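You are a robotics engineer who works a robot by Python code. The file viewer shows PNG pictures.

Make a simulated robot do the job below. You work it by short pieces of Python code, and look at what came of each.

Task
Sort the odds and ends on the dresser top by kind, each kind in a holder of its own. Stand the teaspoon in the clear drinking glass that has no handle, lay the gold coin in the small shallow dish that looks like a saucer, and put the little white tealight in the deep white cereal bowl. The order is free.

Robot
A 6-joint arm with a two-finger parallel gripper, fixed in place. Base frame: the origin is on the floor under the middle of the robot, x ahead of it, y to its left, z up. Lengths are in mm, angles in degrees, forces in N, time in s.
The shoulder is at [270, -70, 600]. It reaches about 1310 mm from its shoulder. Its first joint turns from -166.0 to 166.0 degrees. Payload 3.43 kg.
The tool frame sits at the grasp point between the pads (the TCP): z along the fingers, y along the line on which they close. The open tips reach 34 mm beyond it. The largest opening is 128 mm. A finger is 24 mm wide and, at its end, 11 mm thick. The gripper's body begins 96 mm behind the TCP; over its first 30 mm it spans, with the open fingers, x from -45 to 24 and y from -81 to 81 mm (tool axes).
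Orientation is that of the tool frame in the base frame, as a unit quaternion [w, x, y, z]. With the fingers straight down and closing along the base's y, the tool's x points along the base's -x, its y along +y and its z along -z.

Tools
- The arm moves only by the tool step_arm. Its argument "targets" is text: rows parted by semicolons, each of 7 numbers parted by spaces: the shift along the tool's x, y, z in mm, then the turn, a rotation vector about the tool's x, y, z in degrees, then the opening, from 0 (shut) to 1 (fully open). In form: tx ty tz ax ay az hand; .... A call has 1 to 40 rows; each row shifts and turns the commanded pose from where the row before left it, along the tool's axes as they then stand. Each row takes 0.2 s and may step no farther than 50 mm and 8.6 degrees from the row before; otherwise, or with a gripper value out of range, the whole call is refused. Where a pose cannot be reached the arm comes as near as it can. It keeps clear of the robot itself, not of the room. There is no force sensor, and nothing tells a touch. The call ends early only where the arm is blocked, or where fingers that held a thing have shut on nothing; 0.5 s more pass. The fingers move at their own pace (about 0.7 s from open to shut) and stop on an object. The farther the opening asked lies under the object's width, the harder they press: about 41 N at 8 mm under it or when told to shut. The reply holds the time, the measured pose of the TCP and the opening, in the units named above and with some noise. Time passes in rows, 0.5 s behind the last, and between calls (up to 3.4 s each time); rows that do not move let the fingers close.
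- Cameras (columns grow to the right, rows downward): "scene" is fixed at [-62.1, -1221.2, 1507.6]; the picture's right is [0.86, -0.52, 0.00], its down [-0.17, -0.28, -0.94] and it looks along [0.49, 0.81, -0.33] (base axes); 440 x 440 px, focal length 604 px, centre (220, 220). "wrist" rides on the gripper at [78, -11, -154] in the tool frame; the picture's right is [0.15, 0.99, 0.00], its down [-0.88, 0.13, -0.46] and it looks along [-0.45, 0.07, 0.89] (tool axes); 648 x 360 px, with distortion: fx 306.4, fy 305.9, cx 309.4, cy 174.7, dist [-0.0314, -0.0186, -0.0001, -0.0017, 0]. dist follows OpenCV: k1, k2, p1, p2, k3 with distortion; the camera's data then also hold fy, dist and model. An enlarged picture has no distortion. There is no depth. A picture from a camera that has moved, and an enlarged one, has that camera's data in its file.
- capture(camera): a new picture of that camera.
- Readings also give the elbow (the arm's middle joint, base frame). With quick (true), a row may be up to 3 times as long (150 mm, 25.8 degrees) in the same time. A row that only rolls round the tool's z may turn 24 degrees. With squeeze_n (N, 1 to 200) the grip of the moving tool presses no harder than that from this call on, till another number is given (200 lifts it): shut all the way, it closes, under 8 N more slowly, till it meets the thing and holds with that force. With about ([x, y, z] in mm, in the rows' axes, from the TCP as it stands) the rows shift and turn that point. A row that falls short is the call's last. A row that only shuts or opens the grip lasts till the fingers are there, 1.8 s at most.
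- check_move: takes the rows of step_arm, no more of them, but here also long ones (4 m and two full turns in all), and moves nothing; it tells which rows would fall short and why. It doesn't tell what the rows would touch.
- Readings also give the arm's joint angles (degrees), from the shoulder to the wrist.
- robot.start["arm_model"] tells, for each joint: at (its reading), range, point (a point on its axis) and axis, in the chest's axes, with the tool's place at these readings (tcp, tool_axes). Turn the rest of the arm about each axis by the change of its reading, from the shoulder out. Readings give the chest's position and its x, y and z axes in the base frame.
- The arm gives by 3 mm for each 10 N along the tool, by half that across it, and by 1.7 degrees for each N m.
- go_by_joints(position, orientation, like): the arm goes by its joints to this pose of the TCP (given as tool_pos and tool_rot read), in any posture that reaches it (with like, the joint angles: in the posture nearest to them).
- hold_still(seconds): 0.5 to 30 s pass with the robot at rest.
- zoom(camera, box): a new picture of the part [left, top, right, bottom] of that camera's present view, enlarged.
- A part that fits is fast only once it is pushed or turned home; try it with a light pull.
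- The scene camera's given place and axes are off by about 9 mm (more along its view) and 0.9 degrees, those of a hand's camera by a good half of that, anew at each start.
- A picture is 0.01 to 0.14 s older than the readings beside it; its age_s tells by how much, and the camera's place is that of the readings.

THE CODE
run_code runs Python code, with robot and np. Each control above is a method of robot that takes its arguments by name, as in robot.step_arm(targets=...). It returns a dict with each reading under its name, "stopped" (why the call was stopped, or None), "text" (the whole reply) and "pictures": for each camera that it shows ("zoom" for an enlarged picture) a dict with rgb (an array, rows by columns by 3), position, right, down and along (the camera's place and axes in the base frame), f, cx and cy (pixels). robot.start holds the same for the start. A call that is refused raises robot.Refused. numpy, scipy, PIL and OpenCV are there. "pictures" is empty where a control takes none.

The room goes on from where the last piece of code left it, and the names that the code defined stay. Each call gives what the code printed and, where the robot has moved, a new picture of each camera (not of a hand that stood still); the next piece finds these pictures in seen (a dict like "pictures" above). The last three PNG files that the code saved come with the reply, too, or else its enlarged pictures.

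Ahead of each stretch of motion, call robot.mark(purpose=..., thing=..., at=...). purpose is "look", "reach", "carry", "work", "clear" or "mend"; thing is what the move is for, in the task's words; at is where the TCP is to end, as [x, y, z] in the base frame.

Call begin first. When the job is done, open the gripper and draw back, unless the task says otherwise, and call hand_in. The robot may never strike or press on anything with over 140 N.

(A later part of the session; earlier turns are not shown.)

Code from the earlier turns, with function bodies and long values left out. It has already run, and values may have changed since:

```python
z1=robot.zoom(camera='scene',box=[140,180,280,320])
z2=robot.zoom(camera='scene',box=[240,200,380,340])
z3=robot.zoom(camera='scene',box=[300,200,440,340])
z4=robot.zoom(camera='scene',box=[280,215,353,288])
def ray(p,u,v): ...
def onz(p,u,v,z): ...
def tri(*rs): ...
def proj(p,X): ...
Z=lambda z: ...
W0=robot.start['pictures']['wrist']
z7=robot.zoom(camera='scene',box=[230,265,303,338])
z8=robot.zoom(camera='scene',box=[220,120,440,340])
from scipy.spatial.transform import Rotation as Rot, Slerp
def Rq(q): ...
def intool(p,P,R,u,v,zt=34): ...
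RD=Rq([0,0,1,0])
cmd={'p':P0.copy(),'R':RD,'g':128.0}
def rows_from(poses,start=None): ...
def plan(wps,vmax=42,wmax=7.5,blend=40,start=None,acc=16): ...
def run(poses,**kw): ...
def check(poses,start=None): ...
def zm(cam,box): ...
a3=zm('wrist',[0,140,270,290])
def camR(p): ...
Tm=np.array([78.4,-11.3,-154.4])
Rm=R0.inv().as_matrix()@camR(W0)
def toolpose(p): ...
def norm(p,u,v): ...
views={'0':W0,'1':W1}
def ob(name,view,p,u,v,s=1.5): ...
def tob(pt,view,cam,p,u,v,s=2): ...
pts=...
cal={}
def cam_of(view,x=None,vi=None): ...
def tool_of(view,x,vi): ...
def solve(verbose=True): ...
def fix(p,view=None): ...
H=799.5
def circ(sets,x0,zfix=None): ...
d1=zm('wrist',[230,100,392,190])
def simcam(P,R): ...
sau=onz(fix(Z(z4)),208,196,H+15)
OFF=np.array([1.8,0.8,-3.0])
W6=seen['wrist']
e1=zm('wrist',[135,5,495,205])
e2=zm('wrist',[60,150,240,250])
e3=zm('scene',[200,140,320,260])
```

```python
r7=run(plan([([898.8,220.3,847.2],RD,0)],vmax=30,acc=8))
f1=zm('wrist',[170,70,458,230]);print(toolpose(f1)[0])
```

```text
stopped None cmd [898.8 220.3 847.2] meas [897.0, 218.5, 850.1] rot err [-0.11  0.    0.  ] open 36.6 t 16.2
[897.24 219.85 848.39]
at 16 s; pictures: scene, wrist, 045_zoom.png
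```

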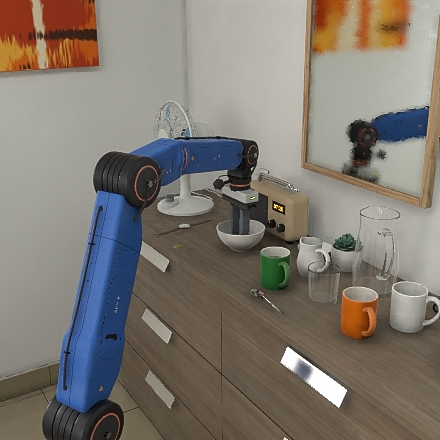

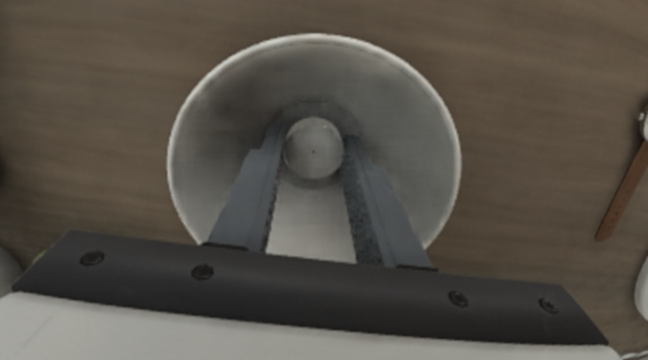

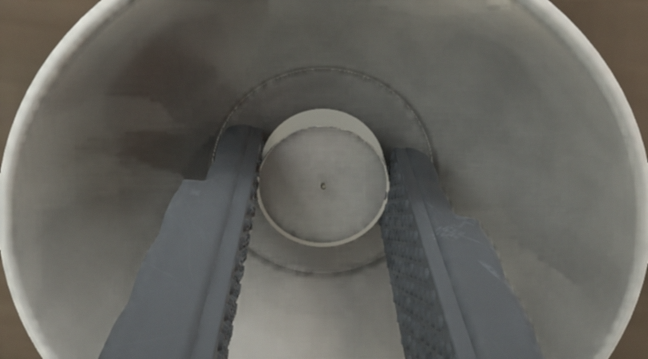

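```python
bf=circ([(fix(a3,'1'),[(306,115),(315,88),(345,69),(315,146),(345,176),(390,190)]),(fix(e1),[(262,178),(381,178),(322,118),(280,135),(364,136)]),(fix(f1),[(325,67),(213,165),(437,170),(325,274),(245,96),(405,96)])],[900,230,808,30])
P,R=toolpose(f1)
print(circ([(fix(f1),[(257,186),(390,186),(323,126),(323,247)])],[900,218,825,19],zfix=P[2]-25))
print(circ([(fix(d1),[(218,210),(456,210),(337,101),(337,320)])],[900,218,825,19],zfix=toolpose(d1)[0][2]-25))
```

```text
circle [898.44 219.3  811.89  34.35] res [ 0.3  0.6  1.2  0.1 -0.  -1.   1.1 -0.7  0.   0.7 -0.7 -1.2 -1.5  1.2
  0.7 -1.2  0.4]
circle [897.91 220.   824.7   19.21] res [ 0.1  0.1 -0.1 -0.1]
[897.91 220.   824.7   19.21]
circle [818.7  366.3  825.    19.28] res [-0. -0.  0.  0.]
[818.7  366.3  825.    19.28]
at 16 s; pictures: none, as the robot has not moved
```

```python
robot.mark(purpose='clear',thing='the little white tealight',at=[897,219,925])
r8=run([(cmd['p'],RD,47)])
ps=plan([([898.8,220.3,945],RD,47),([775,305,935],RD,56),([737.2,331.3,905],RD,62),([737.2,331.3,862],RD,62)],vmax=40,acc=13,blend=38)
for p in ps: print(p[0],round(p[2],1))
```

```text
stopped None cmd [898.8 220.3 847.2] meas [896.6, 218.3, 850.1] rot err [-0.11  0.11  0.  ] open 46.9 t 16.9
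[898.8 220.3 854.6] 47.0
[898.8  220.3  874.33] 47.0
[898.8 220.3 906.4] 47.0
[891.24 225.47 934.56] 47.5
[868.08 241.32 942.52] 49.2
[836.83 262.69 939.99] 51.5
[805.58 284.08 937.47] 53.8
[775.32 304.84 931.46] 56.4
[749.14 322.99 913.32] 60.1
[738.04 330.71 888.58] 61.9
[737.2 331.3 869.4] 62.0
[737.2 331.3 862. ] 62.0
at 17 s; pictures: scene, wrist
```

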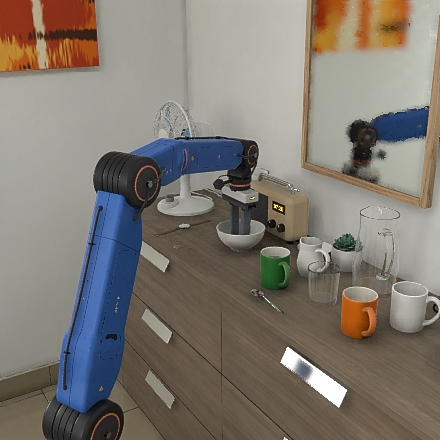

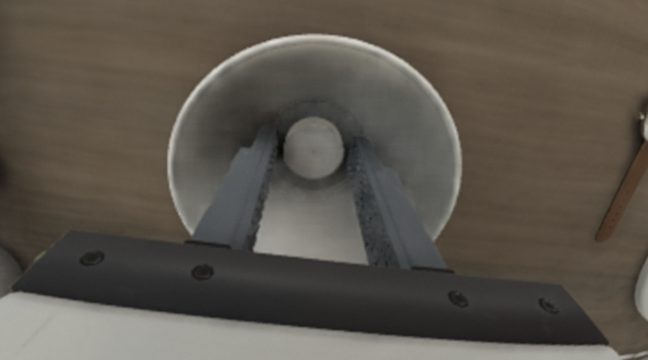

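```python
robot.mark(purpose='reach',thing='the gold coin',at=[735.4,330.5,834])
r9=run(ps)
g1=zm('wrist',[230,85,392,175]);print(toolpose(g1)[0])
g2=zm('scene',[140,200,213,273])
g3=zm('wrist',[380,60,560,160])
```

```text
stopped None cmd [737.2 331.3 862. ] meas [732.6, 330.9, 864.9] rot err [ 0.   -0.23 -0.11] open 62.9 t 19.9
[733.29 331.23 863.21]
at 20 s; pictures: scene, wrist, 050_zoom.png, 051_zoom.png, 052_zoom.png
```

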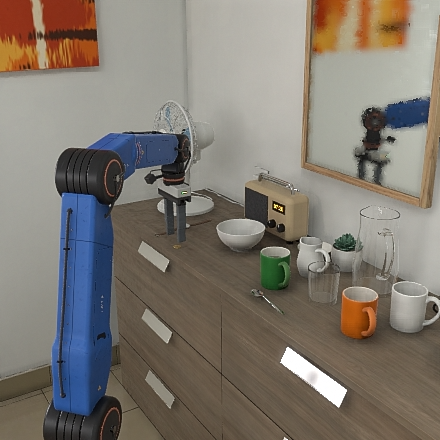

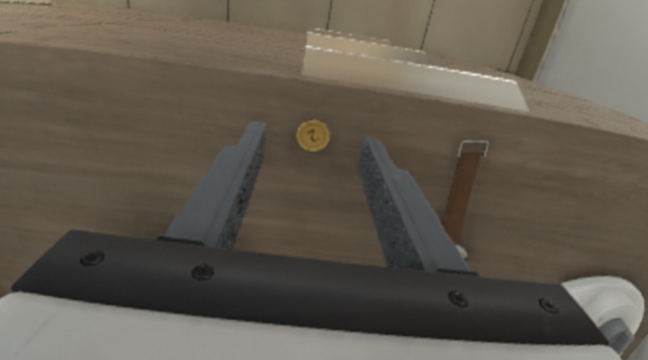

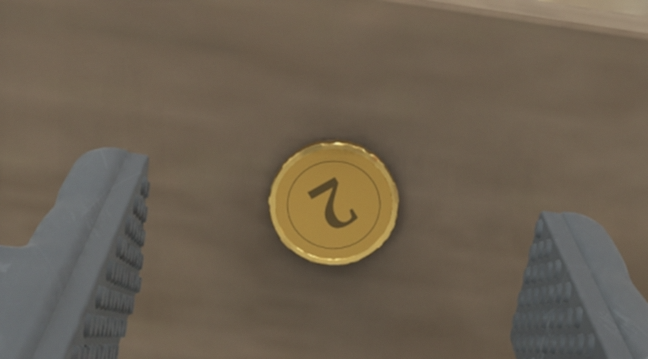

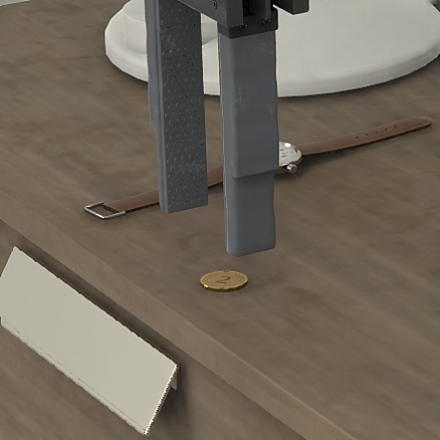

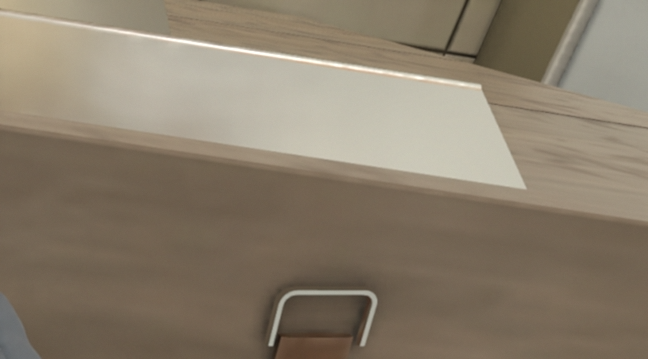

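```python
views['9']=g1
ob('coin','9',g1,333.5,204.5);ob('buckle','9',g3,331,292);ob('h1','9',g3,482,85,3);ob('h2','9',g3,526,189,2)
tob([12,-31.4,34],'9','w',g1,149,155);tob([12,31.4,34],'9','w',g1,542,212);tob([-12,31.4,34],'9','w',g1,511,335)
tob([12,-31.4,34],'9','s',g2,227,254);tob([12,31.4,34],'9','s',g2,168,212.5);tob([-12,31.4,34],'9','s',g2,207,205.5)
solve()
P,R=tool_of('9',cal['x'],cal['vi']);print(P,R.T@(pts['coin']-P),pts['coin']-P)
cz=zm('scene',[165,236,189,260])
```

```text
cost 51.00391987458107 n 81 wrist [-0.26 -0.31  0.24 -1.38 -1.91 -1.33] scene [-0.41  0.35  0.63  3.35  0.4  -7.3 ] pad [1.41 0.02]
 view 0 [ 0.01  0.07 -0.03 -0.09 -0.1  -0.17]
 view 1 [-0.04 -0.01 -0.05 -0.61 -0.15 -0.18]
 view 2 [ 0.05  0.04  0.05 -0.18  0.73  0.25]
 view 3 [ 0.   -0.04 -0.01  0.83  0.02 -0.09]
 view 9 [-0.05 -0.01 -0.06  0.04 -0.47  0.19]
  coin [735.52 330.79 801.67] [0.51 0.45 1.03]
  tea [801.87 373.46 815.26] [0.65 0.56 1.11]
  buckle [721.3  453.19 804.05] [0.55 0.63 1.11]
  h1 [680.49 515.06 731.43] [0.89 1.23 1.65]
  h2 [700.32 514.05 766.2 ] [0.87 1.16 1.48]
  h3 [701.04 315.83 766.39] [1.03 1.14 1.28]
  tea2 [816.74 363.11 815.32] [0.65 0.56 1.19]
[-0.7 -0.8  0.6 -0.5  0.2 -0.2 -0.2  0.   0.4  0.2 -0.2 -0.   0.2  1.8
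 -1.2  0.7 -0.3 -0.1 -0.6 -0.4  0.1  0.7  0.3  0.3 -0.9 -0.2 -0.2 -0.7
  0.3 -0.2  0.1 -0.4 -0.5  0.8  0.9 -0.1  0.1  0.3 -0.1  0.1 -0.1  0.1
 -0.3  0.1 -0.3 -0.4  0.4  0.3 -0.6 -0.6 -0.2  0.6  0.4 -0.1  0.8 -0.5
 -0.5 -1.5  0.1  0.1 -0.   0.2 -0.3 -1.5  0.   2.1  0.4  0.4  0.1 -0.2
  0.8 -0.2 -0.4 -0.  -0.  -1.3  0.2  1.8 -0.3 -0.2  0.1  0.9  0.1 -0.8
  0.  -0.4  0.7  0.1  0.8 -0.7 -0.7  0.   0.5 -1.1  0.4  1.5 -0.3 -0.1
 -0.2  0.9  0.8 -0.1]
[733.33 330.76 863.4 ] [-2.04 -0.08 61.74] [  2.2    0.03 -61.74]
at 20 s; pictures: 054_zoom.png
```

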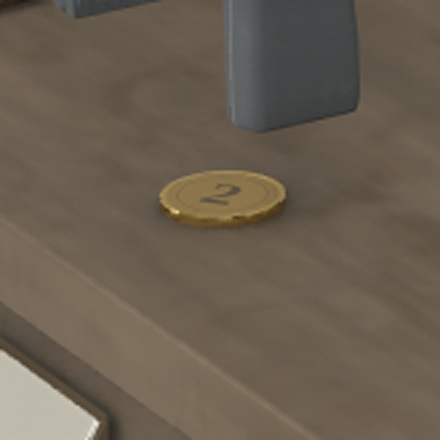

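```python
r10=run(plan([([739.2,331.3,845],RD,56),([739.2,331.3,831.9],RD,56)],vmax=14,acc=6,blend=8))
h1=zm('wrist',[230,100,392,190]);print(toolpose(h1)[0])
h2=zm('scene',[160,225,196,261])
print(intool(fix(h1),toolpose(h1)[0],Rot.from_matrix(toolpose(h1)[1]),337,192,32))
```

```text
stopped None cmd [739.2 331.3 831.9] meas [736.4, 329.8, 835.6] rot err [-0.11  0.   -0.11] open 55.8 t 21.3
[736.77 331.23 834.48]
[ 0.46 -0.04 32.  ]
at 21 s; pictures: scene, wrist, 056_zoom.png, 057_zoom.png
```

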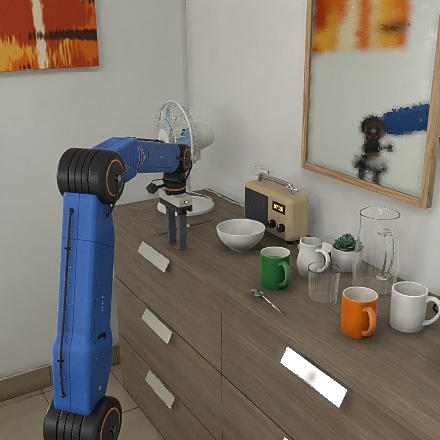

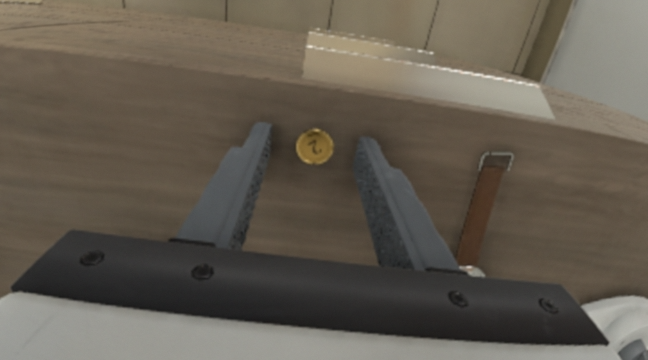

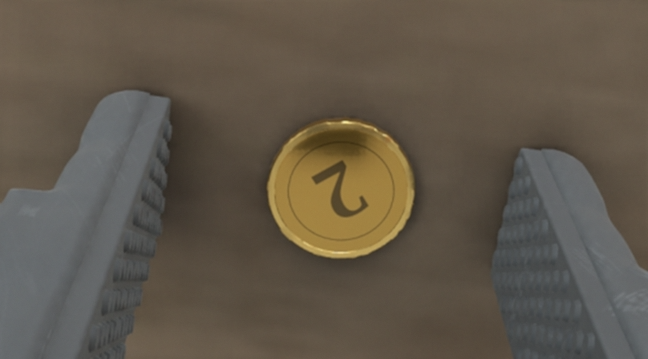

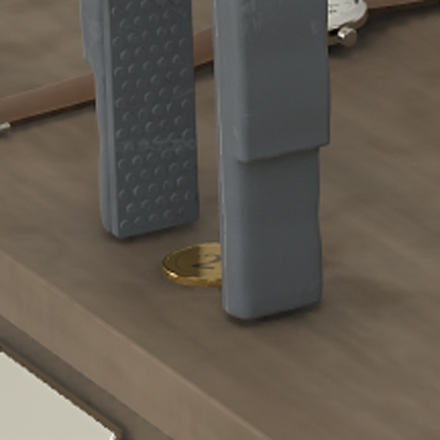

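```python
views['10']=h1
ob('coin','10',h1,341,190.5);ob('coin','S',cz,223,194,2)
tob([12,-27.9,34],'10','w',h1,170,98);tob([12,27.9,34],'10','w',h1,522,149);tob([-12,27.9,34],'10','w',h1,492,272)
tob([12,-27.9,34],'10','s',h2,223,311);tob([12,27.9,34],'10','s',h2,118,238);tob([-12,27.9,34],'10','s',h2,199,224)
solve(False)
P,R=tool_of('10',cal['x'],cal['vi']);print(P,R.T@(pts['coin']-P),pts['coin']-P)
for pt in ([12,-29.3,34],[12,29.3,34],[-12,29.3,34]): print(proj(fix(h2),P+R@pt))
```

```text
cost 63.958116666185056 n 97 wrist [-0.33 -0.25  0.26 -1.26 -2.15 -1.06] scene [-0.37  0.38  0.64  2.25  1.53 -6.72] pad [1.33 0.01]
 view 0 [ 0.    0.08 -0.04 -0.11 -0.14 -0.2 ]
 view 1 [-0.03 -0.01 -0.04 -0.57 -0.03 -0.07]
 view 2 [ 0.06  0.04  0.05 -0.07  0.96  0.39]
 view 3 [ 0.02 -0.04 -0.01  0.91  0.21  0.04]
 view 9 [-0.04 -0.02 -0.06  0.13 -0.28  0.32]
 view 10 [-0.06  0.03 -0.   -0.29 -0.69 -0.49]
  coin [735.78 331.06 801.57] [0.43 0.38 0.86]
  tea [801.98 373.71 815.48] [0.62 0.53 1.08]
  buckle [721.49 453.37 804.24] [0.49 0.59 1.04]
  h1 [680.74 515.31 731.73] [0.83 1.19 1.55]
  h2 [700.52 514.26 766.5 ] [0.81 1.13 1.39]
  h3 [701.16 316.2  766.56] [0.96 1.11 1.2 ]
  tea2 [816.82 363.33 815.56] [0.63 0.54 1.17]
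[736.48 330.54 833.99] [ 0.68  0.52 32.42] [ -0.7    0.52 -32.42]
[223.38 312.44]
[116.84 239.1 ]
[199.62 220.46]
at 21 s; pictures: none, as the robot has not moved
```

```python
p=cmd['p']+[0,0,-0.6]
r11=run([(p,RD,46),(p,RD,0)],squeeze_n=14)
i1=zm('wrist',[230,100,392,190]);print(toolpose(i1)[0])
i2=zm('scene',[160,225,196,261])
```

```text
stopped None cmd [739.2 331.3 831.3] meas [736.5, 329.7, 836.2] rot err [0.   0.23 0.  ] open 23.4 t 24.2
[735.36 329.56 835.36]
at 24 s; pictures: scene, wrist, 060_zoom.png, 061_zoom.png
```

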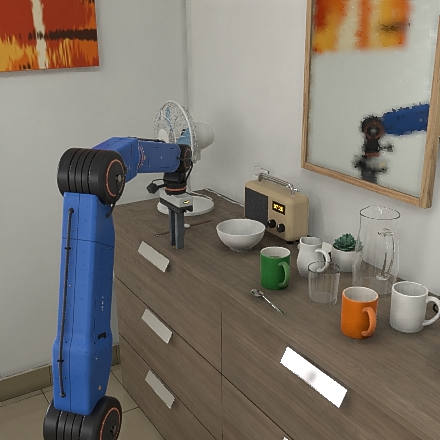

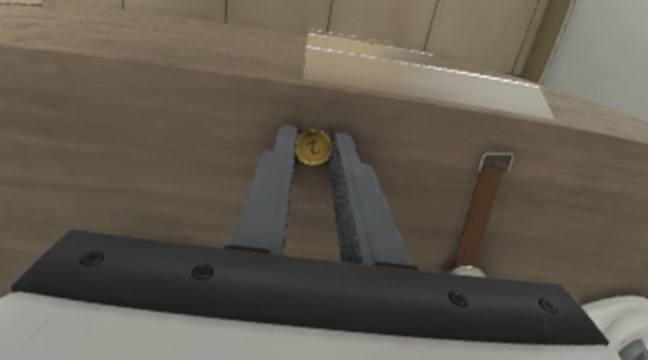

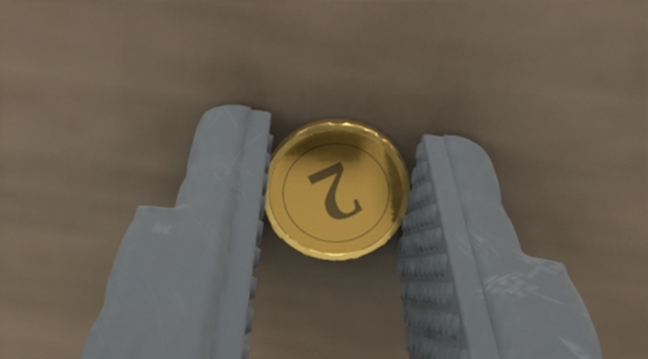

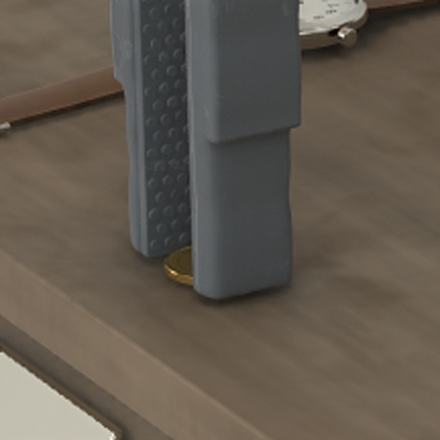

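```python
j1=zm('scene',[235,150,345,260])
j2=zm('scene',[280,130,440,290])
F=fix
print('radio feet',onz(F(Z(z4)),60,172,H),onz(F(Z(z4)),112,159,H))
print('wall',onz(F(Z(z3)),330,250,H),onz(F(Z(z3)),215,200,H),onz(F(Z(z4)),175,125,H),onz(F(Z(z1)),215,28,H))
def onx(p,u,v,x):
    o,d=ray(p,u,v); return o+d*(x-o[0])/d[0]
def ony(p,u,v,y):
    o,d=ray(p,u,v); return o+d*(y-o[1])/d[1]
for y in (135,145,155): print('radio side',y,ony(F(e3),400,225,y),ony(F(e3),395,340,y),ony(F(e3),345,230,y))
for x in (1130,1150): print('mirror',onx(F(Z(z8)),163,93,x),onx(F(Z(z8)),412,177,x))
print('jug',onz(F(Z(z4)),180,352,H),[onz(F(Z(z4)),192,160,H+h) for h in (90,100)])
print('green',onz(F(Z(z2)),110,262,H),[onz(F(Z(z2)),112,164,H+h) for h in (90,100)])
print('plant',onz(F(Z(z2)),333,210,H),[onz(F(Z(z2)),337,107,H+h) for h in (90,100)])
```

```text
radio feet [1047.71  162.37  799.5 ] [1082.01  162.09  799.5 ]
wall [1147.41 -216.41  799.5 ] [1141.39  -84.57  799.5 ] [1141.72  182.7   799.5 ] [1139.51  819.65  799.5 ]
radio side 135 [1095.23  135.    937.8 ] [1095.17  135.    834.77] [1036.65  135.    943.79]
radio side 145 [1103.73  145.    933.62] [1103.68  145.    829.82] [1044.73  145.    939.65]
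radio side 155 [1112.23  155.    929.43] [1112.18  155.    824.88] [1052.8   155.    935.51]
mirror [1130.    219.87 1024.75] [1130.   -273.35 1022.67]
mirror [1150.    244.13 1016.65] [1150.   -257.35 1014.54]
jug [955.72 -45.56 799.5 ] [array([966.51, -35.33, 889.5 ]), array([949.86, -54.6 , 899.5 ])]
green [835.6  -44.51 799.5 ] [array([836.85, -42.34, 889.5 ]), array([822.29, -61.5 , 899.5 ])]
plant [1071.44  -66.34  799.5 ] [array([1088.62,  -45.07,  889.5 ]), array([1070.  ,  -64.19,  899.5 ])]
at 24 s; pictures: 063_zoom.png, 064_zoom.png
```

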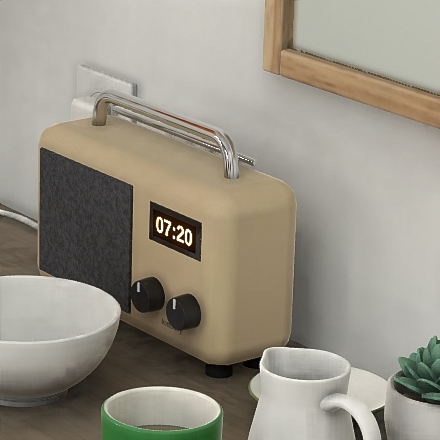

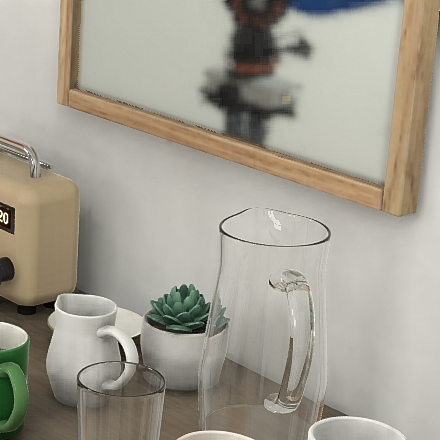

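```python
print('mirror x',(ony(F(j2),287,99,249)[0]+746)/2, ony(F(j2),287,99,249))
RS=Rot.from_rotvec([3,-7,0],degrees=True)*RD
print('tool z',RS.apply([0,0,1]))
OFF=np.array([1.5,1.8,-2.8])
tip=np.array([1052,46,807.0]);tcpS=tip-RS.apply([0,0,34]);print(tcpS)
ps=plan([([739.2,331.3,950],RD,0),([935,85,965],Rot.from_rotvec([2,-5,0],degrees=True)*RD,0),(tcpS+OFF+[-8,0,115],RS,0),(tcpS+OFF+[-3,0,62],RS,0)],vmax=40,acc=10,blend=60)
for p in ps: print(p[0])
check(ps)
```

```text
mirror x 1139.7688256479296 [1533.54  249.    962.48]
tool z [ 0.12  0.05 -0.99]
[1047.86   44.23  840.7 ]
[739.2  331.3  837.23]
[739.2  331.3  853.04]
[739.2  331.3  878.74]
[740.73 329.37 911.97]
[749.76 318.02 937.67]
[766.88 296.49 950.97]
[790.73 266.48 953.95]
[815.3  235.57 955.83]
[839.87 204.66 957.71]
[864.44 173.75 959.59]
[889.02 142.84 961.48]
[914.28 112.91 963.02]
[943.43  88.46 962.64]
[976.86  70.03 960.16]
[1012.12   56.8   954.54]
[1034.13   49.19  938.9 ]
[1043.14   46.51  920.29]
[1045.8    46.03  905.8 ]
[1046.36   46.03  899.9 ]
every row is in reach
at 24 s; pictures: scene, wrist
```

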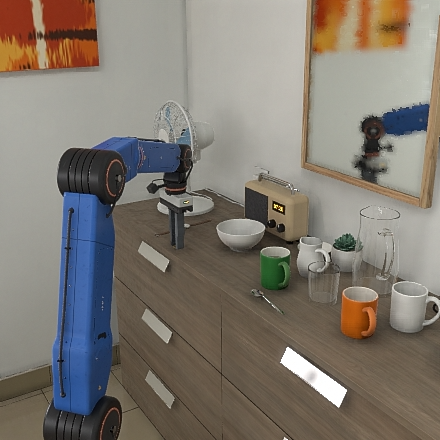

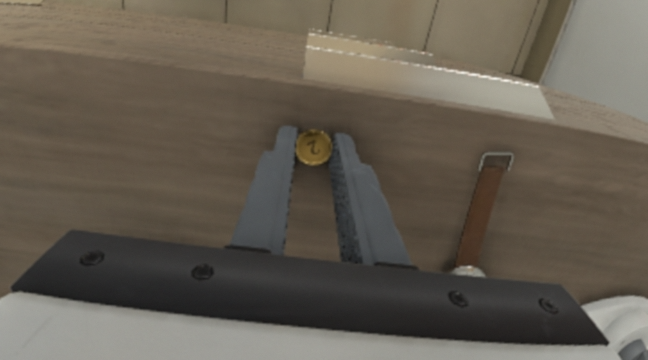

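```python
robot.mark(purpose='carry',thing='the gold coin',at=[float(v) for v in tcpS])
r12=run(ps)
k1=zm('wrist',[170,50,458,210]);print(toolpose(k1)[0])
k2=zm('scene',[240,120,400,280])
```

```text
stopped None cmd [1046.36   46.03  899.9 ] meas [1044.4, 43.4, 902.9] rot err [-0.12  0.36 -0.23] open 23.4 t 28.4
[1045.55   44.42  903.1 ]
at 28 s; pictures: scene, wrist, 068_zoom.png, 069_zoom.png
```

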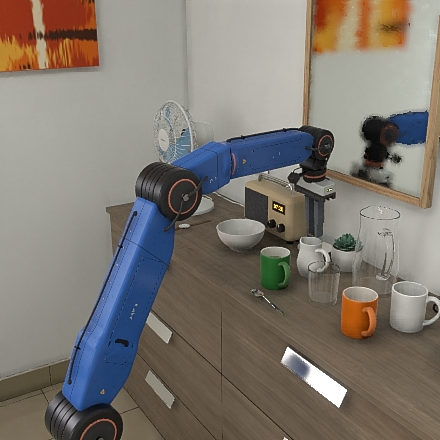

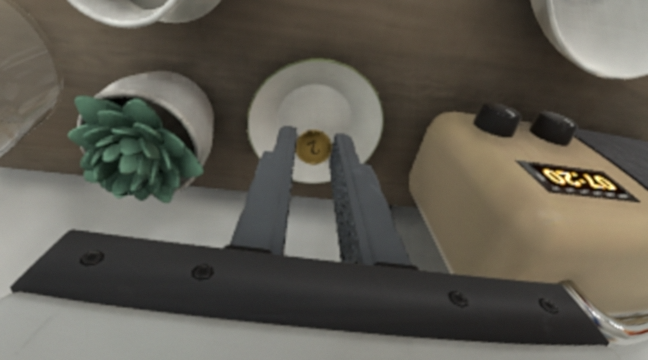

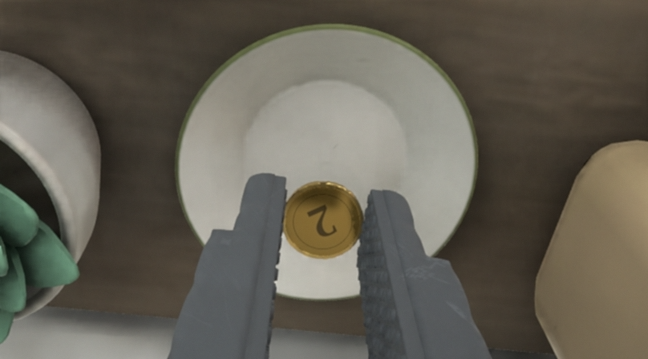

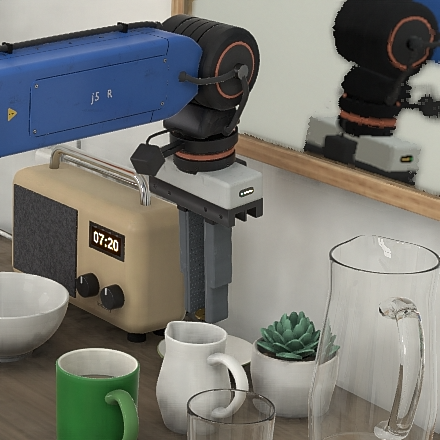

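```python
sr=circ([(fix(e2),[(177,195),(305,89),(507,255),(200,128),(430,127),(485,312),(205,272)]),(fix(k1),[(175,165),(479,160),(328,24),(320,301),(222,66),(434,64)]),(fix(Z(z4)),[(103,192)])],[1066,67,815,50])
sf=circ([(fix(e2),[(273,190),(345,129),(457,215),(385,276),(300,243),(420,152)]),(fix(k1),[(244,155),(409,155),(326,80),(268,102),(385,102)])],[1056,47,806,30])
for z in (810,830,850): print('radio edge',onz(fix(k1),535,300,z))
for z in (930,945): print('radio top',onz(fix(seen['wrist']),452,272,z))
```

```text
circle [1055.71   50.21  825.08   54.52] res [ 0.2  1.5 -0.7  1.4  1.7 -1.9 -0.1 -0.5  0.8 -1.6  1.7 -1.8 -1.3  0.6]
circle [1055.18   50.72  808.85   31.02] res [ 1.4  1.  -0.2 -1.3  0.7  1.4 -0.1  1.  -1.8 -1.  -1. ]
radio edge [1110.89  152.97  810.  ]
radio edge [1097.42  142.05  830.  ]
radio edge [1083.94  131.12  850.  ]
radio top [1093.16  136.97  930.  ]
radio top [1075.01  122.46  945.  ]
at 28 s; pictures: none, as the robot has not moved
```

```python
r13=run(plan([([1052,48.5,840.6],RS,0)],vmax=20,acc=7))
l1=zm('wrist',[170,70,458,230]);print(toolpose(l1)[0])
l2=zm('scene',[250,160,370,280])
```

```text
stopped None cmd [1052.    48.5  840.6] meas [1049.8, 46.5, 844.6] rot err [-0.12  0.36 -0.23] open 23.4 t 30.0
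[1050.44   46.81  842.82]
at 30 s; pictures: scene, wrist, 072_zoom.png, 073_zoom.png
```

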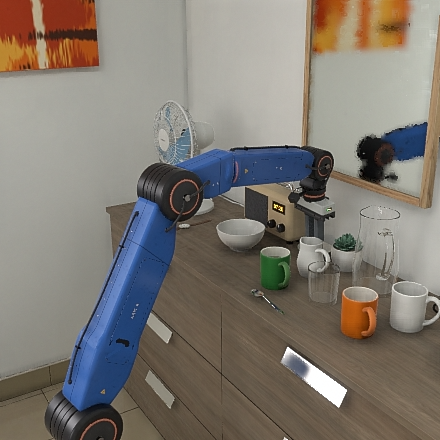

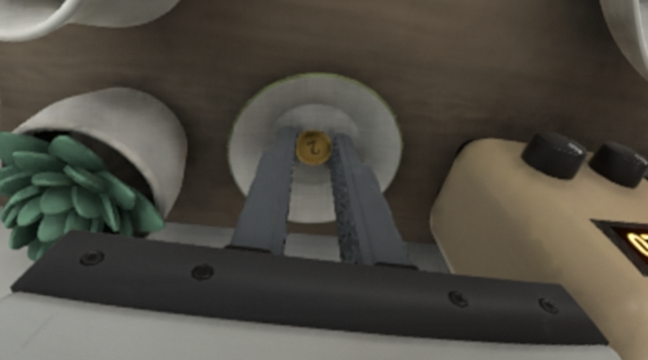

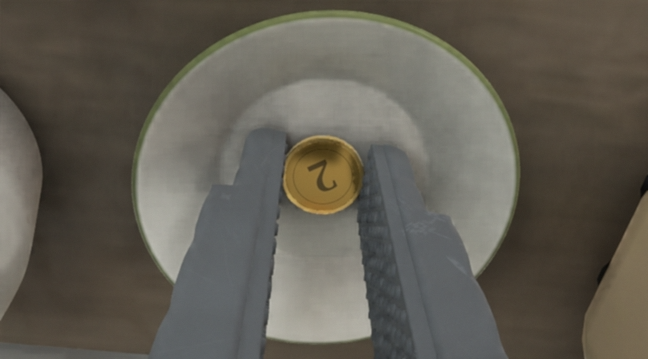

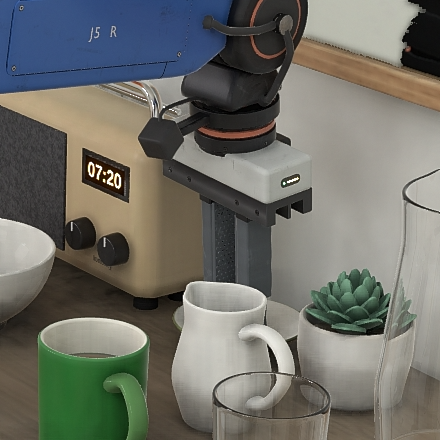

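```python
A=(fix(k1),[(175,165),(479,160),(328,24),(320,301),(222,66),(434,64)]);B=(fix(l1),[(131,180),(521,172),(328,10),(320,345),(190,62),(465,56)])
circ([A,B],[1056,50,825,54])
circ([(fix(k1),[(244,155),(409,155),(326,80),(268,102),(385,102)]),(fix(l1),[(326,79),(222,160),(428,160),(250,105),(402,105)])],[1056,47,806,30])
z7f=fix(Z(z7))
for nm,(u,v),h in (('tip',(127,150),10),('neck',(201,186),8),('mid',(262,238),10),('end',(333,295),3)): print(nm,onz(z7f,u,v,H+h))
m1=zm('scene',[290,245,360,315])
m2=zm('scene',[320,255,410,345])
```

```text
circle [1063.51   51.89  811.42   58.4 ] res [-1.1  0.6 -0.9 -0.1 -1.5 -0.8  1.5 -0.2  0.9 -0.2  1.3  0.4]
circle [1071.64   54.13  777.86   36.2 ] res [-1.7  0.7 -0.3 -0.6  0.2 -0.3  1.3 -0.5  1.5 -0.1]
tip [747.18 -59.1  809.5 ]
neck [ 756.4  -101.02  807.5 ]
mid [ 747.68 -156.07  809.5 ]
end [ 750.55 -200.21  802.5 ]
at 30 s; pictures: 075_zoom.png, 076_zoom.png
```

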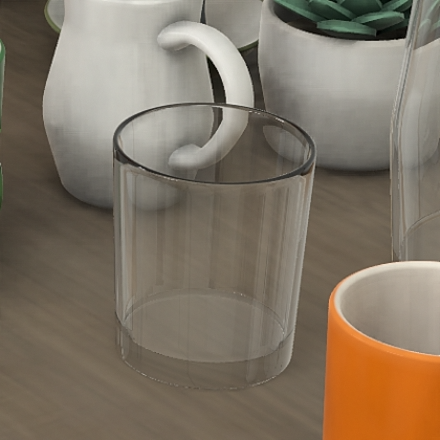

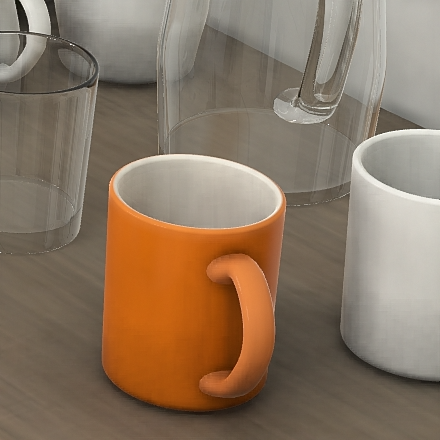

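```python
E=(fix(e2),[(177,195),(305,89),(507,255),(200,128),(430,127),(485,312),(205,272)])
for s_ in (E,A,B): circ([s_],[1056,50,825,54],zfix=825)
for s_ in [(fix(e2),[(273,190),(345,129),(457,215),(385,276),(300,243),(420,152)]),(fix(k1),[(244,155),(409,155),(326,80),(268,102),(385,102)]),(fix(l1),[(326,79),(222,160),(428,160),(250,105),(402,105)])]:
    circ([s_],[1056,47,808,30],zfix=808)
for p in (e2,k1,l1): print((Rot.from_matrix(toolpose(p)[1])*RD.inv()).as_rotvec(degrees=True))
n1=zm('scene',[280,215,353,288])
```

```text
circle [1053.83   49.72  825.     54.37] res [-0.4 -0.3 -0.  -0.1  0.5 -0.3  0.5]
circle [1057.47   51.07  825.     54.61] res [ 0.2  0.3  0.1 -0.2 -0.1 -0.4]
circle [1054.82   49.07  825.32   54.32] res [ 0.2  0.1 -0.1 -0.1 -0.1  0. ]
circle [1054.68   49.55 4800.49   31.53] res [ 0.2 -0.7  0.1 -0.5  0.4  0.5]
circle [1057.8    51.52 -522.85   31.72] res [-0.2  0.2 -0.1  0.3 -0.2]
circle [1055.43   49.26  807.84   31.47] res [-0.4 -0.2 -0.   0.4  0.2]
[0.17 0.15 0.  ]
[ 3.09 -6.68 -0.21]
[ 3.04 -6.59 -0.34]
at 30 s; pictures: 077_zoom.png
```

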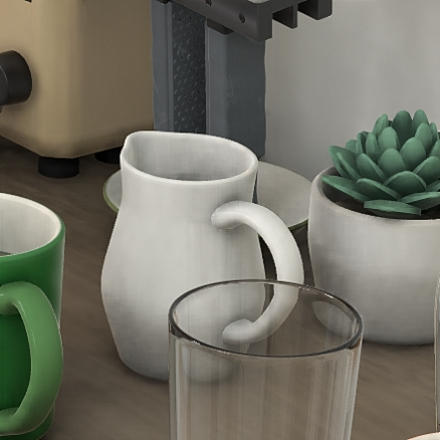

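```python
robot.mark(purpose='clear',thing='the gold coin',at=[1038,44,950])
r14=run([(cmd['p'],RS,32)])
o1=zm('wrist',[230,100,392,190])
def Rtilt(a,yaw=0):
    a=np.radians(a);M=np.c_[[0,np.cos(a),np.sin(a)],[1,0,0],[0,np.sin(a),-np.cos(a)]]
    return Rot.from_euler('z',yaw,degrees=True)*Rot.from_matrix(M)
RG=Rtilt(30,1)
corner=np.array([750,-181,H+0.8]);tcpG=corner-RG.apply([-12,0,34]);print(tcpG)
sl=Slerp([0,1],Rot.concatenate([RS,RG]))
ps=plan([([1038,45,972],RS,32),([790,-150,972],sl(0.85),52),(tcpG+OFF+[0,0,95],RG,56),(tcpG+OFF+[0,0,42],RG,56)],vmax=42,acc=13,blend=45)
for p in ps: print(p[0],p[0]+p[1].apply([0,0,34]),round(p[2]))
check(ps)
gr=circ([(fix(m1),[(117,345),(294,355),(205,391),(145,377),(265,382)])],[886,-183,H,35],zfix=H)
for h in (82,86,90): circ([(fix(m1),[(113,138),(316,150),(210,102),(218,183)])],[886,-183,H,35],zfix=H+h)
for h in (8,12): circ([(fix(m1),[(122,322),(288,330),(205,290),(205,362)])],[886,-183,H,35],zfix=H+h)
print('orange',onz(fix(m2),197,192,H+92),onz(fix(m2),188,372,H))
```

```text
stopped None cmd [1052.    48.5  840.6] meas [1051.3, 47.5, 843.9] rot err [-0.01  0.47 -0.22] open 32.1 t 30.8
[ 750.12 -187.61  835.74]
[1051.17   48.29  848.35] [1055.32   50.07  814.65] 32
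[1048.97   47.74  869.02] [1053.11   49.52  835.32] 32
[1045.39   46.85  902.61] [1049.54   48.62  868.91] 32
[1040.21   45.07  942.71] [1044.31   46.87  909.01] 32
[1027.8    36.68  966.75] [1031.37   38.82  933.  ] 33
[1006.94   20.58  972.  ] [1009.48   23.47  938.22] 35
[983.71   2.31 972.  ] [985.18   6.21 938.26] 36
[960.48 -15.95 972.  ] [961.   -10.94 938.38] 38
[937.25 -34.22 972.  ] [936.97 -28.   938.58] 40
[914.02 -52.48 972.  ] [913.1  -44.97 938.85] 42
[890.8  -70.75 972.  ] [889.4  -61.89 939.2 ] 44
[867.57 -89.01 972.  ] [865.87 -78.79 939.62] 46
[ 844.34 -107.27  972.  ] [842.53 -95.67 940.09] 48
[ 821.11 -125.54  972.  ] [ 819.37 -112.57  940.62] 49
[ 798.16 -143.87  969.75] [ 796.67 -129.58  938.93] 51
[ 776.6  -162.57  956.06] [ 775.54 -147.01  925.85] 53
[ 758.96 -178.96  930.62] [ 758.41 -162.37  900.95] 55
[ 752.32 -185.15  902.89] [ 752.   -168.19  873.43] 56
[ 751.62 -185.81  882.74] [ 751.32 -168.81  853.3 ] 56
[ 751.62 -185.81  874.94] [ 751.32 -168.81  845.5 ] 56
every row is in reach
circle [ 876.22 -190.91  799.79   35.19] res [-0.4  0.5  0.4  0.4 -1. ]
circle [ 890.8  -174.13  799.5    40.11] res [ 0.1  0.1 -0.1 -0.2]
circle [ 884.71 -180.86  799.5    39.86] res [ 0.1  0.1 -0.1 -0.2]
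circle [ 878.61 -187.58  815.16   39.6 ] res [ 0.1  0.1 -0.1 -0.2]
circle [ 880.07 -186.27 2008.48   32.74] res [ 0.4  0.4 -0.4 -0.4]
circle [ 874.69 -192.22  799.5    32.55] res [ 0.4  0.4 -0.4 -0.4]
orange [ 846.42 -347.56  891.5 ] [ 845.47 -351.56  799.5 ]
at 31 s; pictures: scene, wrist, 079_zoom.png
```

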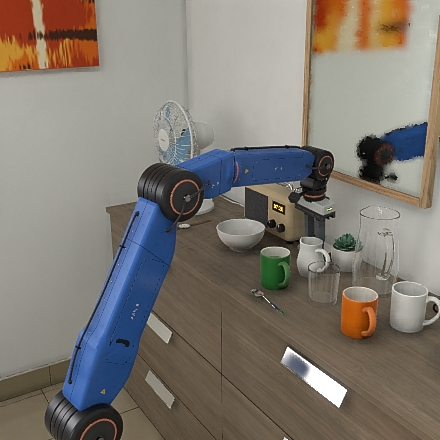

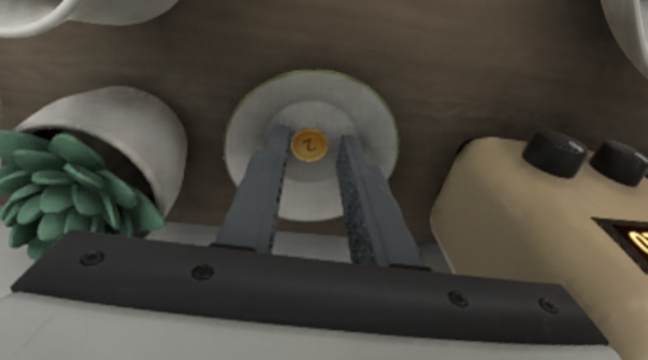

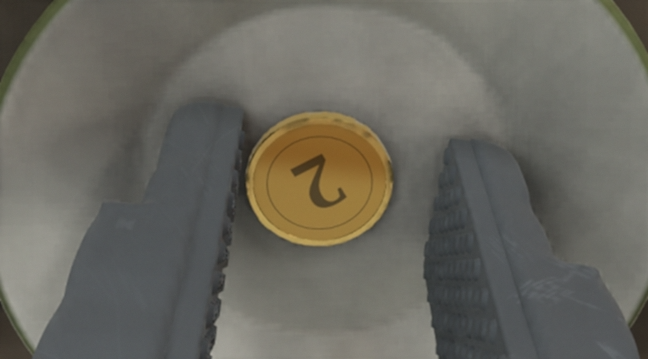

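```python
ps=plan([([1052,48.5,862],RS,32),([1038,45,972],RS,32),([790,-150,972],sl(0.85),54),(tcpG+OFF+[0,0,95],RG,60),(tcpG+OFF+[0,0,42],RG,60)],vmax=42,acc=13,blend=45)
robot.mark(purpose='reach',thing='the teaspoon',at=[float(v) for v in tcpG])
r15=run(ps)
q1=zm('wrist',[150,0,510,200]);print(toolpose(q1)[0])
q2=zm('scene',[230,255,310,335])
q3=zm('wrist',[324,80,648,260])
```

```text
stopped None cmd [ 751.62 -185.81  874.94] meas [750.7, -188.5, 877.5] rot err [-0.    0.02  0.18] open 60.3 t 35.8
[ 750.78 -187.49  876.03]
at 36 s; pictures: scene, wrist, 083_zoom.png, 084_zoom.png, 085_zoom.png
```

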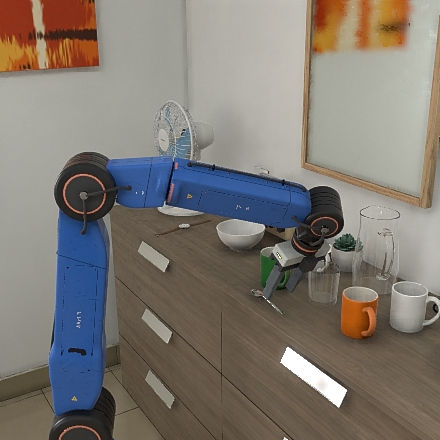

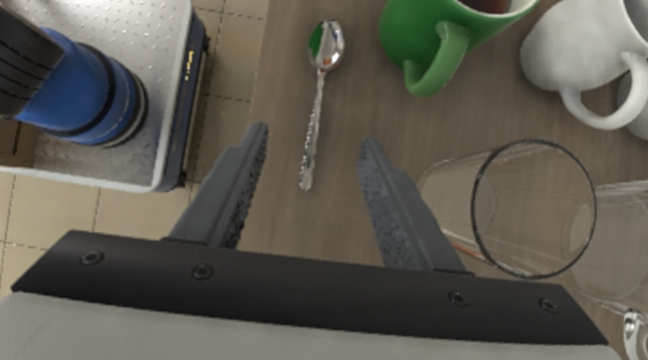

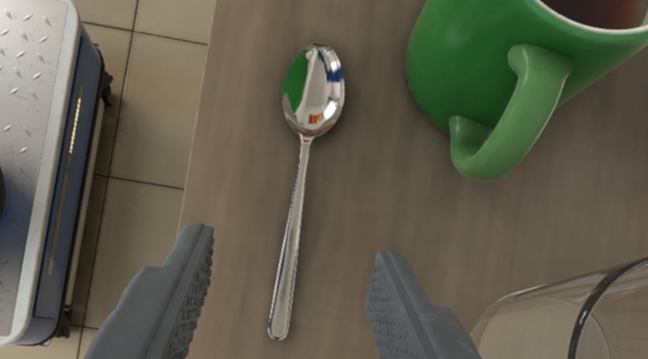

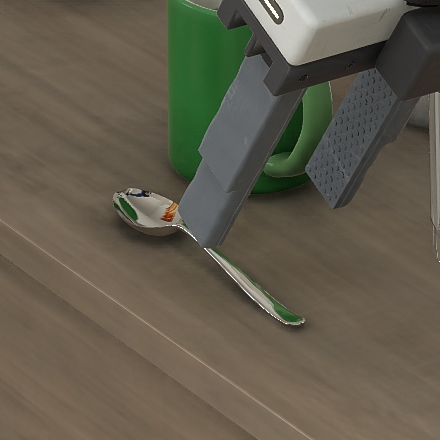

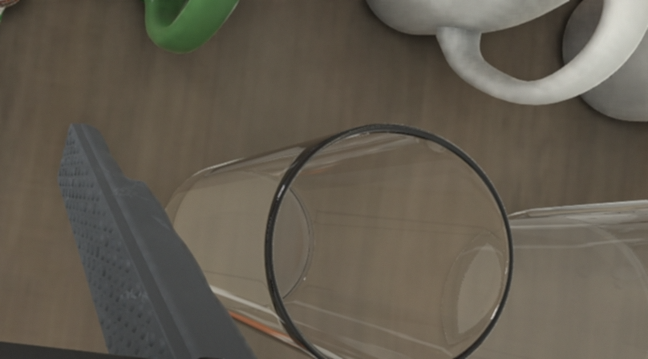

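```python
views['15']=q1
ob('stip','15',q1,318,44,1);ob('stip','S',q2,115,194,2);pts['stip']=[747,-59,808]
ob('send','15',q1,277,341,1);ob('send','S',q2,304,322,2);pts['send']=[750,-200,803]
ob('sneck','15',q1,306,138,1);ob('sneck','S',q2,182,225,2);pts['sneck']=[750,-105,806]
tob([12,30.1,34],'15','s',q2,305,168);tob([-12,30.1,34],'15','s',q2,333,209)
tob([12,-30.1,34],'15','w',q1,214,226,1);tob([12,30.1,34],'15','w',q1,379,250,1)
solve(False)
P,R=tool_of('15',cal['x'],cal['vi']);print(P)
q1f=fix(q1,'15');q2f=fix(q2);q3f=fix(q3,'15')
gl=circ([(fix(m1),[(113,138),(316,150),(210,102),(218,183)]),(q3f,[(264,250),(385,124),(514,250),(300,156),(475,163),(285,335),(485,338)])],[880,-185,890,40])
# handle centre line profile
a_,b_=pts['stip'],pts['send'];nrm=np.cross(b_-a_,[0,0,1]);nrm/=np.linalg.norm(nrm)
for u,v in ((201,186),(222,200),(245,221),(262,238),(285,262),(305,280),(320,290),(333,295)):
    o,d=ray(fix(Z(z7)),u,v);print(o+d*((a_-o)@nrm)/(d@nrm))
print('width',np.linalg.norm(onz(q1f,269,322,804)-onz(q1f,290,325,804)),np.linalg.norm(onz(q1f,282,92,808)-onz(q1f,345,98,808)))
print('yaw',np.degrees(np.arctan2(-(a_-b_)[0],(a_-b_)[1])))
print('green base',circ([(q1f,[(406,62),(412,92),(430,118),(412,32)]),(fix(Z(z7)),[(186,118),(205,138),(262,153),(320,146)])],[836,-45,801,40]))
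q4=zm('scene',[245,280,293,322])
```

```text
cost 72.36574386760307 n 108 wrist [-0.3  -0.22  0.25 -1.34 -2.24 -1.2 ] scene [-0.35  0.36  0.72  2.93  2.37 -9.47] pad [1.36 0.04]
 view 0 [-0.01  0.07 -0.05 -0.1  -0.18 -0.17]
 view 1 [-0.03 -0.   -0.04 -0.53 -0.04 -0.03]
 view 2 [ 0.06  0.04  0.05 -0.06  0.98  0.36]
 view 3 [ 0.02 -0.04 -0.01  0.95  0.21  0.01]
 view 9 [-0.03 -0.01 -0.07  0.11 -0.31  0.3 ]
 view 10 [-0.05  0.03 -0.   -0.34 -0.71 -0.55]
 view 15 [ 0.01 -0.01  0.02 -0.04  0.09  0.1 ]
  coin [735.76 331.04 801.46] [0.42 0.37 0.83]
  tea [802.02 373.74 815.33] [0.62 0.53 1.06]
  buckle [721.41 453.42 804.24] [0.47 0.58 1.  ]
  h1 [680.54 515.37 731.83] [0.77 1.16 1.4 ]
  h2 [700.34 514.28 766.63] [0.77 1.12 1.3 ]
  h3 [701.06 316.22 766.42] [0.94 1.1  1.13]
  tea2 [816.89 363.35 815.4 ] [0.62 0.54 1.15]
  stip [750.03 -56.8  805.29] [0.92 1.37 1.69]
  send [ 751.3  -199.37  801.89] [0.84 0.88 1.5 ]
  sneck [ 750.98 -105.06  810.15] [0.86 1.09 1.62]
[ 750.74 -187.4   876.12]
circle [ 876.18 -192.19  891.04   40.32] res [-0.  -1.2 -1.4 -0.5 -0.6 -0.2  1.4  0.4  0.6  1.2  0.2]
[ 750.5  -109.64  811.89]
[ 750.63 -124.51  811.64]
[ 750.78 -140.62  808.78]
[ 750.88 -152.39  806.02]
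[ 751.02 -168.11  801.89]
[ 751.14 -181.55  799.64]
[ 751.23 -191.45  799.53]
[ 751.31 -199.87  801.06]
width 9.880194438197709 29.713091962825466
yaw 0.5098566987198393
circle [830.48 -49.47 798.9   36.31] res [-0.3 -0.1  0.3 -0.   0.3 -0.2  0.3 -0.3]
green base [830.48 -49.47 798.9   36.31]
at 36 s; pictures: 087_zoom.png
```

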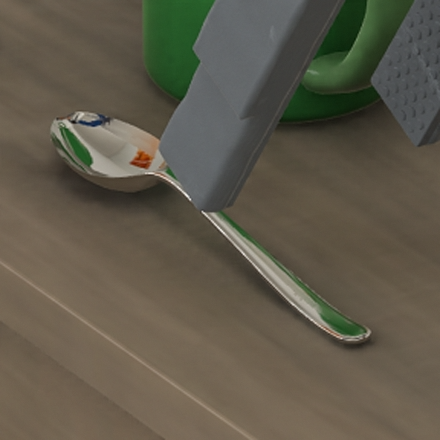

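```python
RG=Rtilt(30,0.4)
robot.mark(purpose='reach',thing='the teaspoon',at=[751.2,-169.6,835.7])
r16=run(plan([([752.1,-168.5,845],RG,52),([752.1,-167.5,833.6],RG,50)],vmax=16,acc=6,blend=8))
s1=zm('wrist',[150,0,510,220]);print(toolpose(s1)[0])
s2=zm('scene',[245,275,300,330])
```

```text
stopped None cmd [ 752.1 -167.5  833.6] meas [750.3, -168.8, 835.9] rot err [ 0.08 -0.09  0.25] open 50.2 t 37.4
[ 752.71 -167.97  835.84]
at 37 s; pictures: scene, wrist, 089_zoom.png, 090_zoom.png
```

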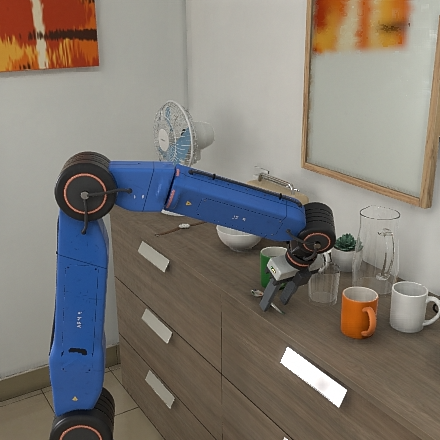

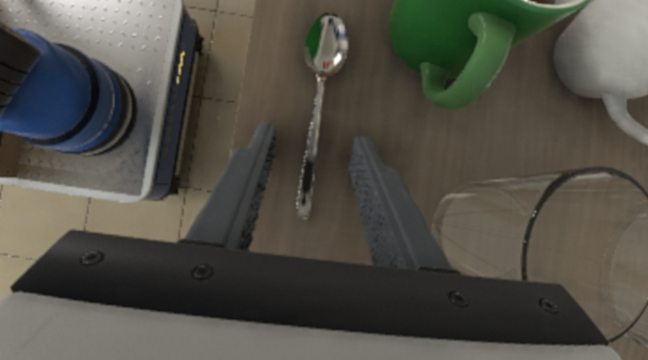

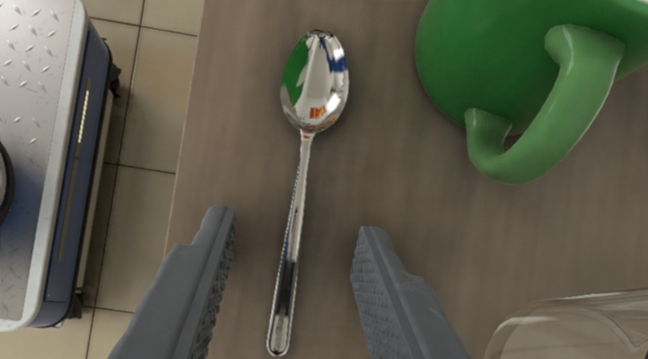

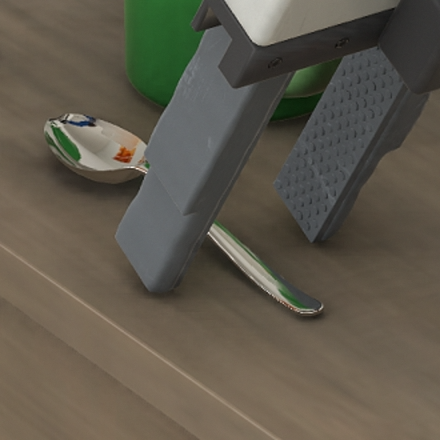

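```python
views['16']=s1
ob('stip','16',s1,319,29.5,1);ob('send','16',s1,276.5,356,1);ob('sneck','16',s1,306.5,135,1.5)
ob('send','S',s2,323,309,2);ob('stip','S',s2,45,120,3)
tob([12,25.1,34],'16','s',s2,273,184);tob([-12,25.1,34],'16','s',s2,313,243)
tob([12,-25.1,34],'16','w',s1,235,208,1);tob([12,25.1,34],'16','w',s1,361,226,1)
solve(False)
P,R=tool_of('16',cal['x'],cal['vi']);print(P,'corners',P+R@[-12,0,34],P+R@[12,0,34])
spT={n:R.T@(pts[n]-P) for n in ('stip','sneck','send')};print(spT)
a_,b_=pts['stip'],pts['send'];nrm=np.cross(b_-a_,[0,0,1]);nrm/=np.linalg.norm(nrm)
for u,v in ((215,228),(240,251),(262,273),(285,293),(305,303)):
    o,d=ray(fix(s2),u,v);X=o+d*((a_-o)@nrm)/(d@nrm);print(X,R.T@(X-P))
```

```text
cost 85.55012953056881 n 126 wrist [-0.28 -0.29  0.2  -1.3  -1.94 -1.29] scene [-0.36  0.36  0.62  2.98  1.78 -9.71] pad [1.36 0.07]
 view 0 [ 0.02  0.07 -0.04 -0.11 -0.1  -0.19]
 view 1 [-0.02 -0.01 -0.04 -0.5   0.01 -0.03]
 view 2 [ 0.06  0.04  0.05 -0.01  0.93  0.37]
 view 3 [ 0.02 -0.05 -0.01  1.    0.19  0.05]
 view 9 [-0.03 -0.02 -0.07  0.15 -0.36  0.31]
 view 10 [-0.06  0.03 -0.   -0.28 -0.81 -0.55]
 view 15 [ 0.02 -0.01  0.05  0.04  0.02  0.45]
 view 16 [-0.01  0.02  0.05 -0.3   0.16 -0.39]
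  coin [735.79 330.98 801.47] [0.41 0.37 0.82]
  tea [802.06 373.71 815.35] [0.62 0.53 1.05]
  buckle [721.42 453.39 804.13] [0.47 0.58 1.  ]
  h1 [680.56 515.24 731.57] [0.76 1.15 1.38]
  h2 [700.36 514.2  766.39] [0.76 1.11 1.29]
  h3 [701.17 316.04 766.39] [0.93 1.1  1.12]
  tea2 [816.93 363.33 815.45] [0.61 0.54 1.14]
  stip [749.85 -56.92 806.2 ] [0.64 0.98 1.23]
  send [ 751.48 -199.45  802.26] [0.59 0.65 0.99]
  sneck [ 750.83 -105.35  810.88] [0.64 0.87 1.45]
[ 752.41 -167.82  835.44] corners [ 752.44 -161.15  800.01] [ 752.2  -140.39  812.04]
{'stip': array([81.3 , -1.53, 80.92]), 'sneck': array([41.73, -1.02, 52.58]), 'send': array([-44.  ,  -1.33,  12.85])}
[ 750.87 -146.33  806.62] [ 4.15 -1.4  35.71]
[ 751.02 -159.25  804.27] [-8.2  -1.39 31.27]
[ 751.15 -170.5   801.63] [-19.27  -1.38  27.91]
[ 751.28 -182.1   799.91] [-30.16  -1.36  23.58]
[ 751.39 -191.97  800.92] [-38.19  -1.35  17.76]
at 37 s; pictures: none, as the robot has not moved
```

```python
r17=run([(cmd['p'],RG,0)],squeeze_n=32)
t1=zm('wrist',[150,0,510,220]);print(toolpose(t1)[0])
t2=zm('scene',[245,275,300,330])
```

```text
stopped None cmd [ 752.1 -167.5  833.6] meas [751.0, -168.9, 836.5] rot err [ 0.1   0.02 -0.14] open 6.6 t 39.2
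[ 752.53 -168.2   836.35]
at 39 s; pictures: scene, wrist, 093_zoom.png, 094_zoom.png
```

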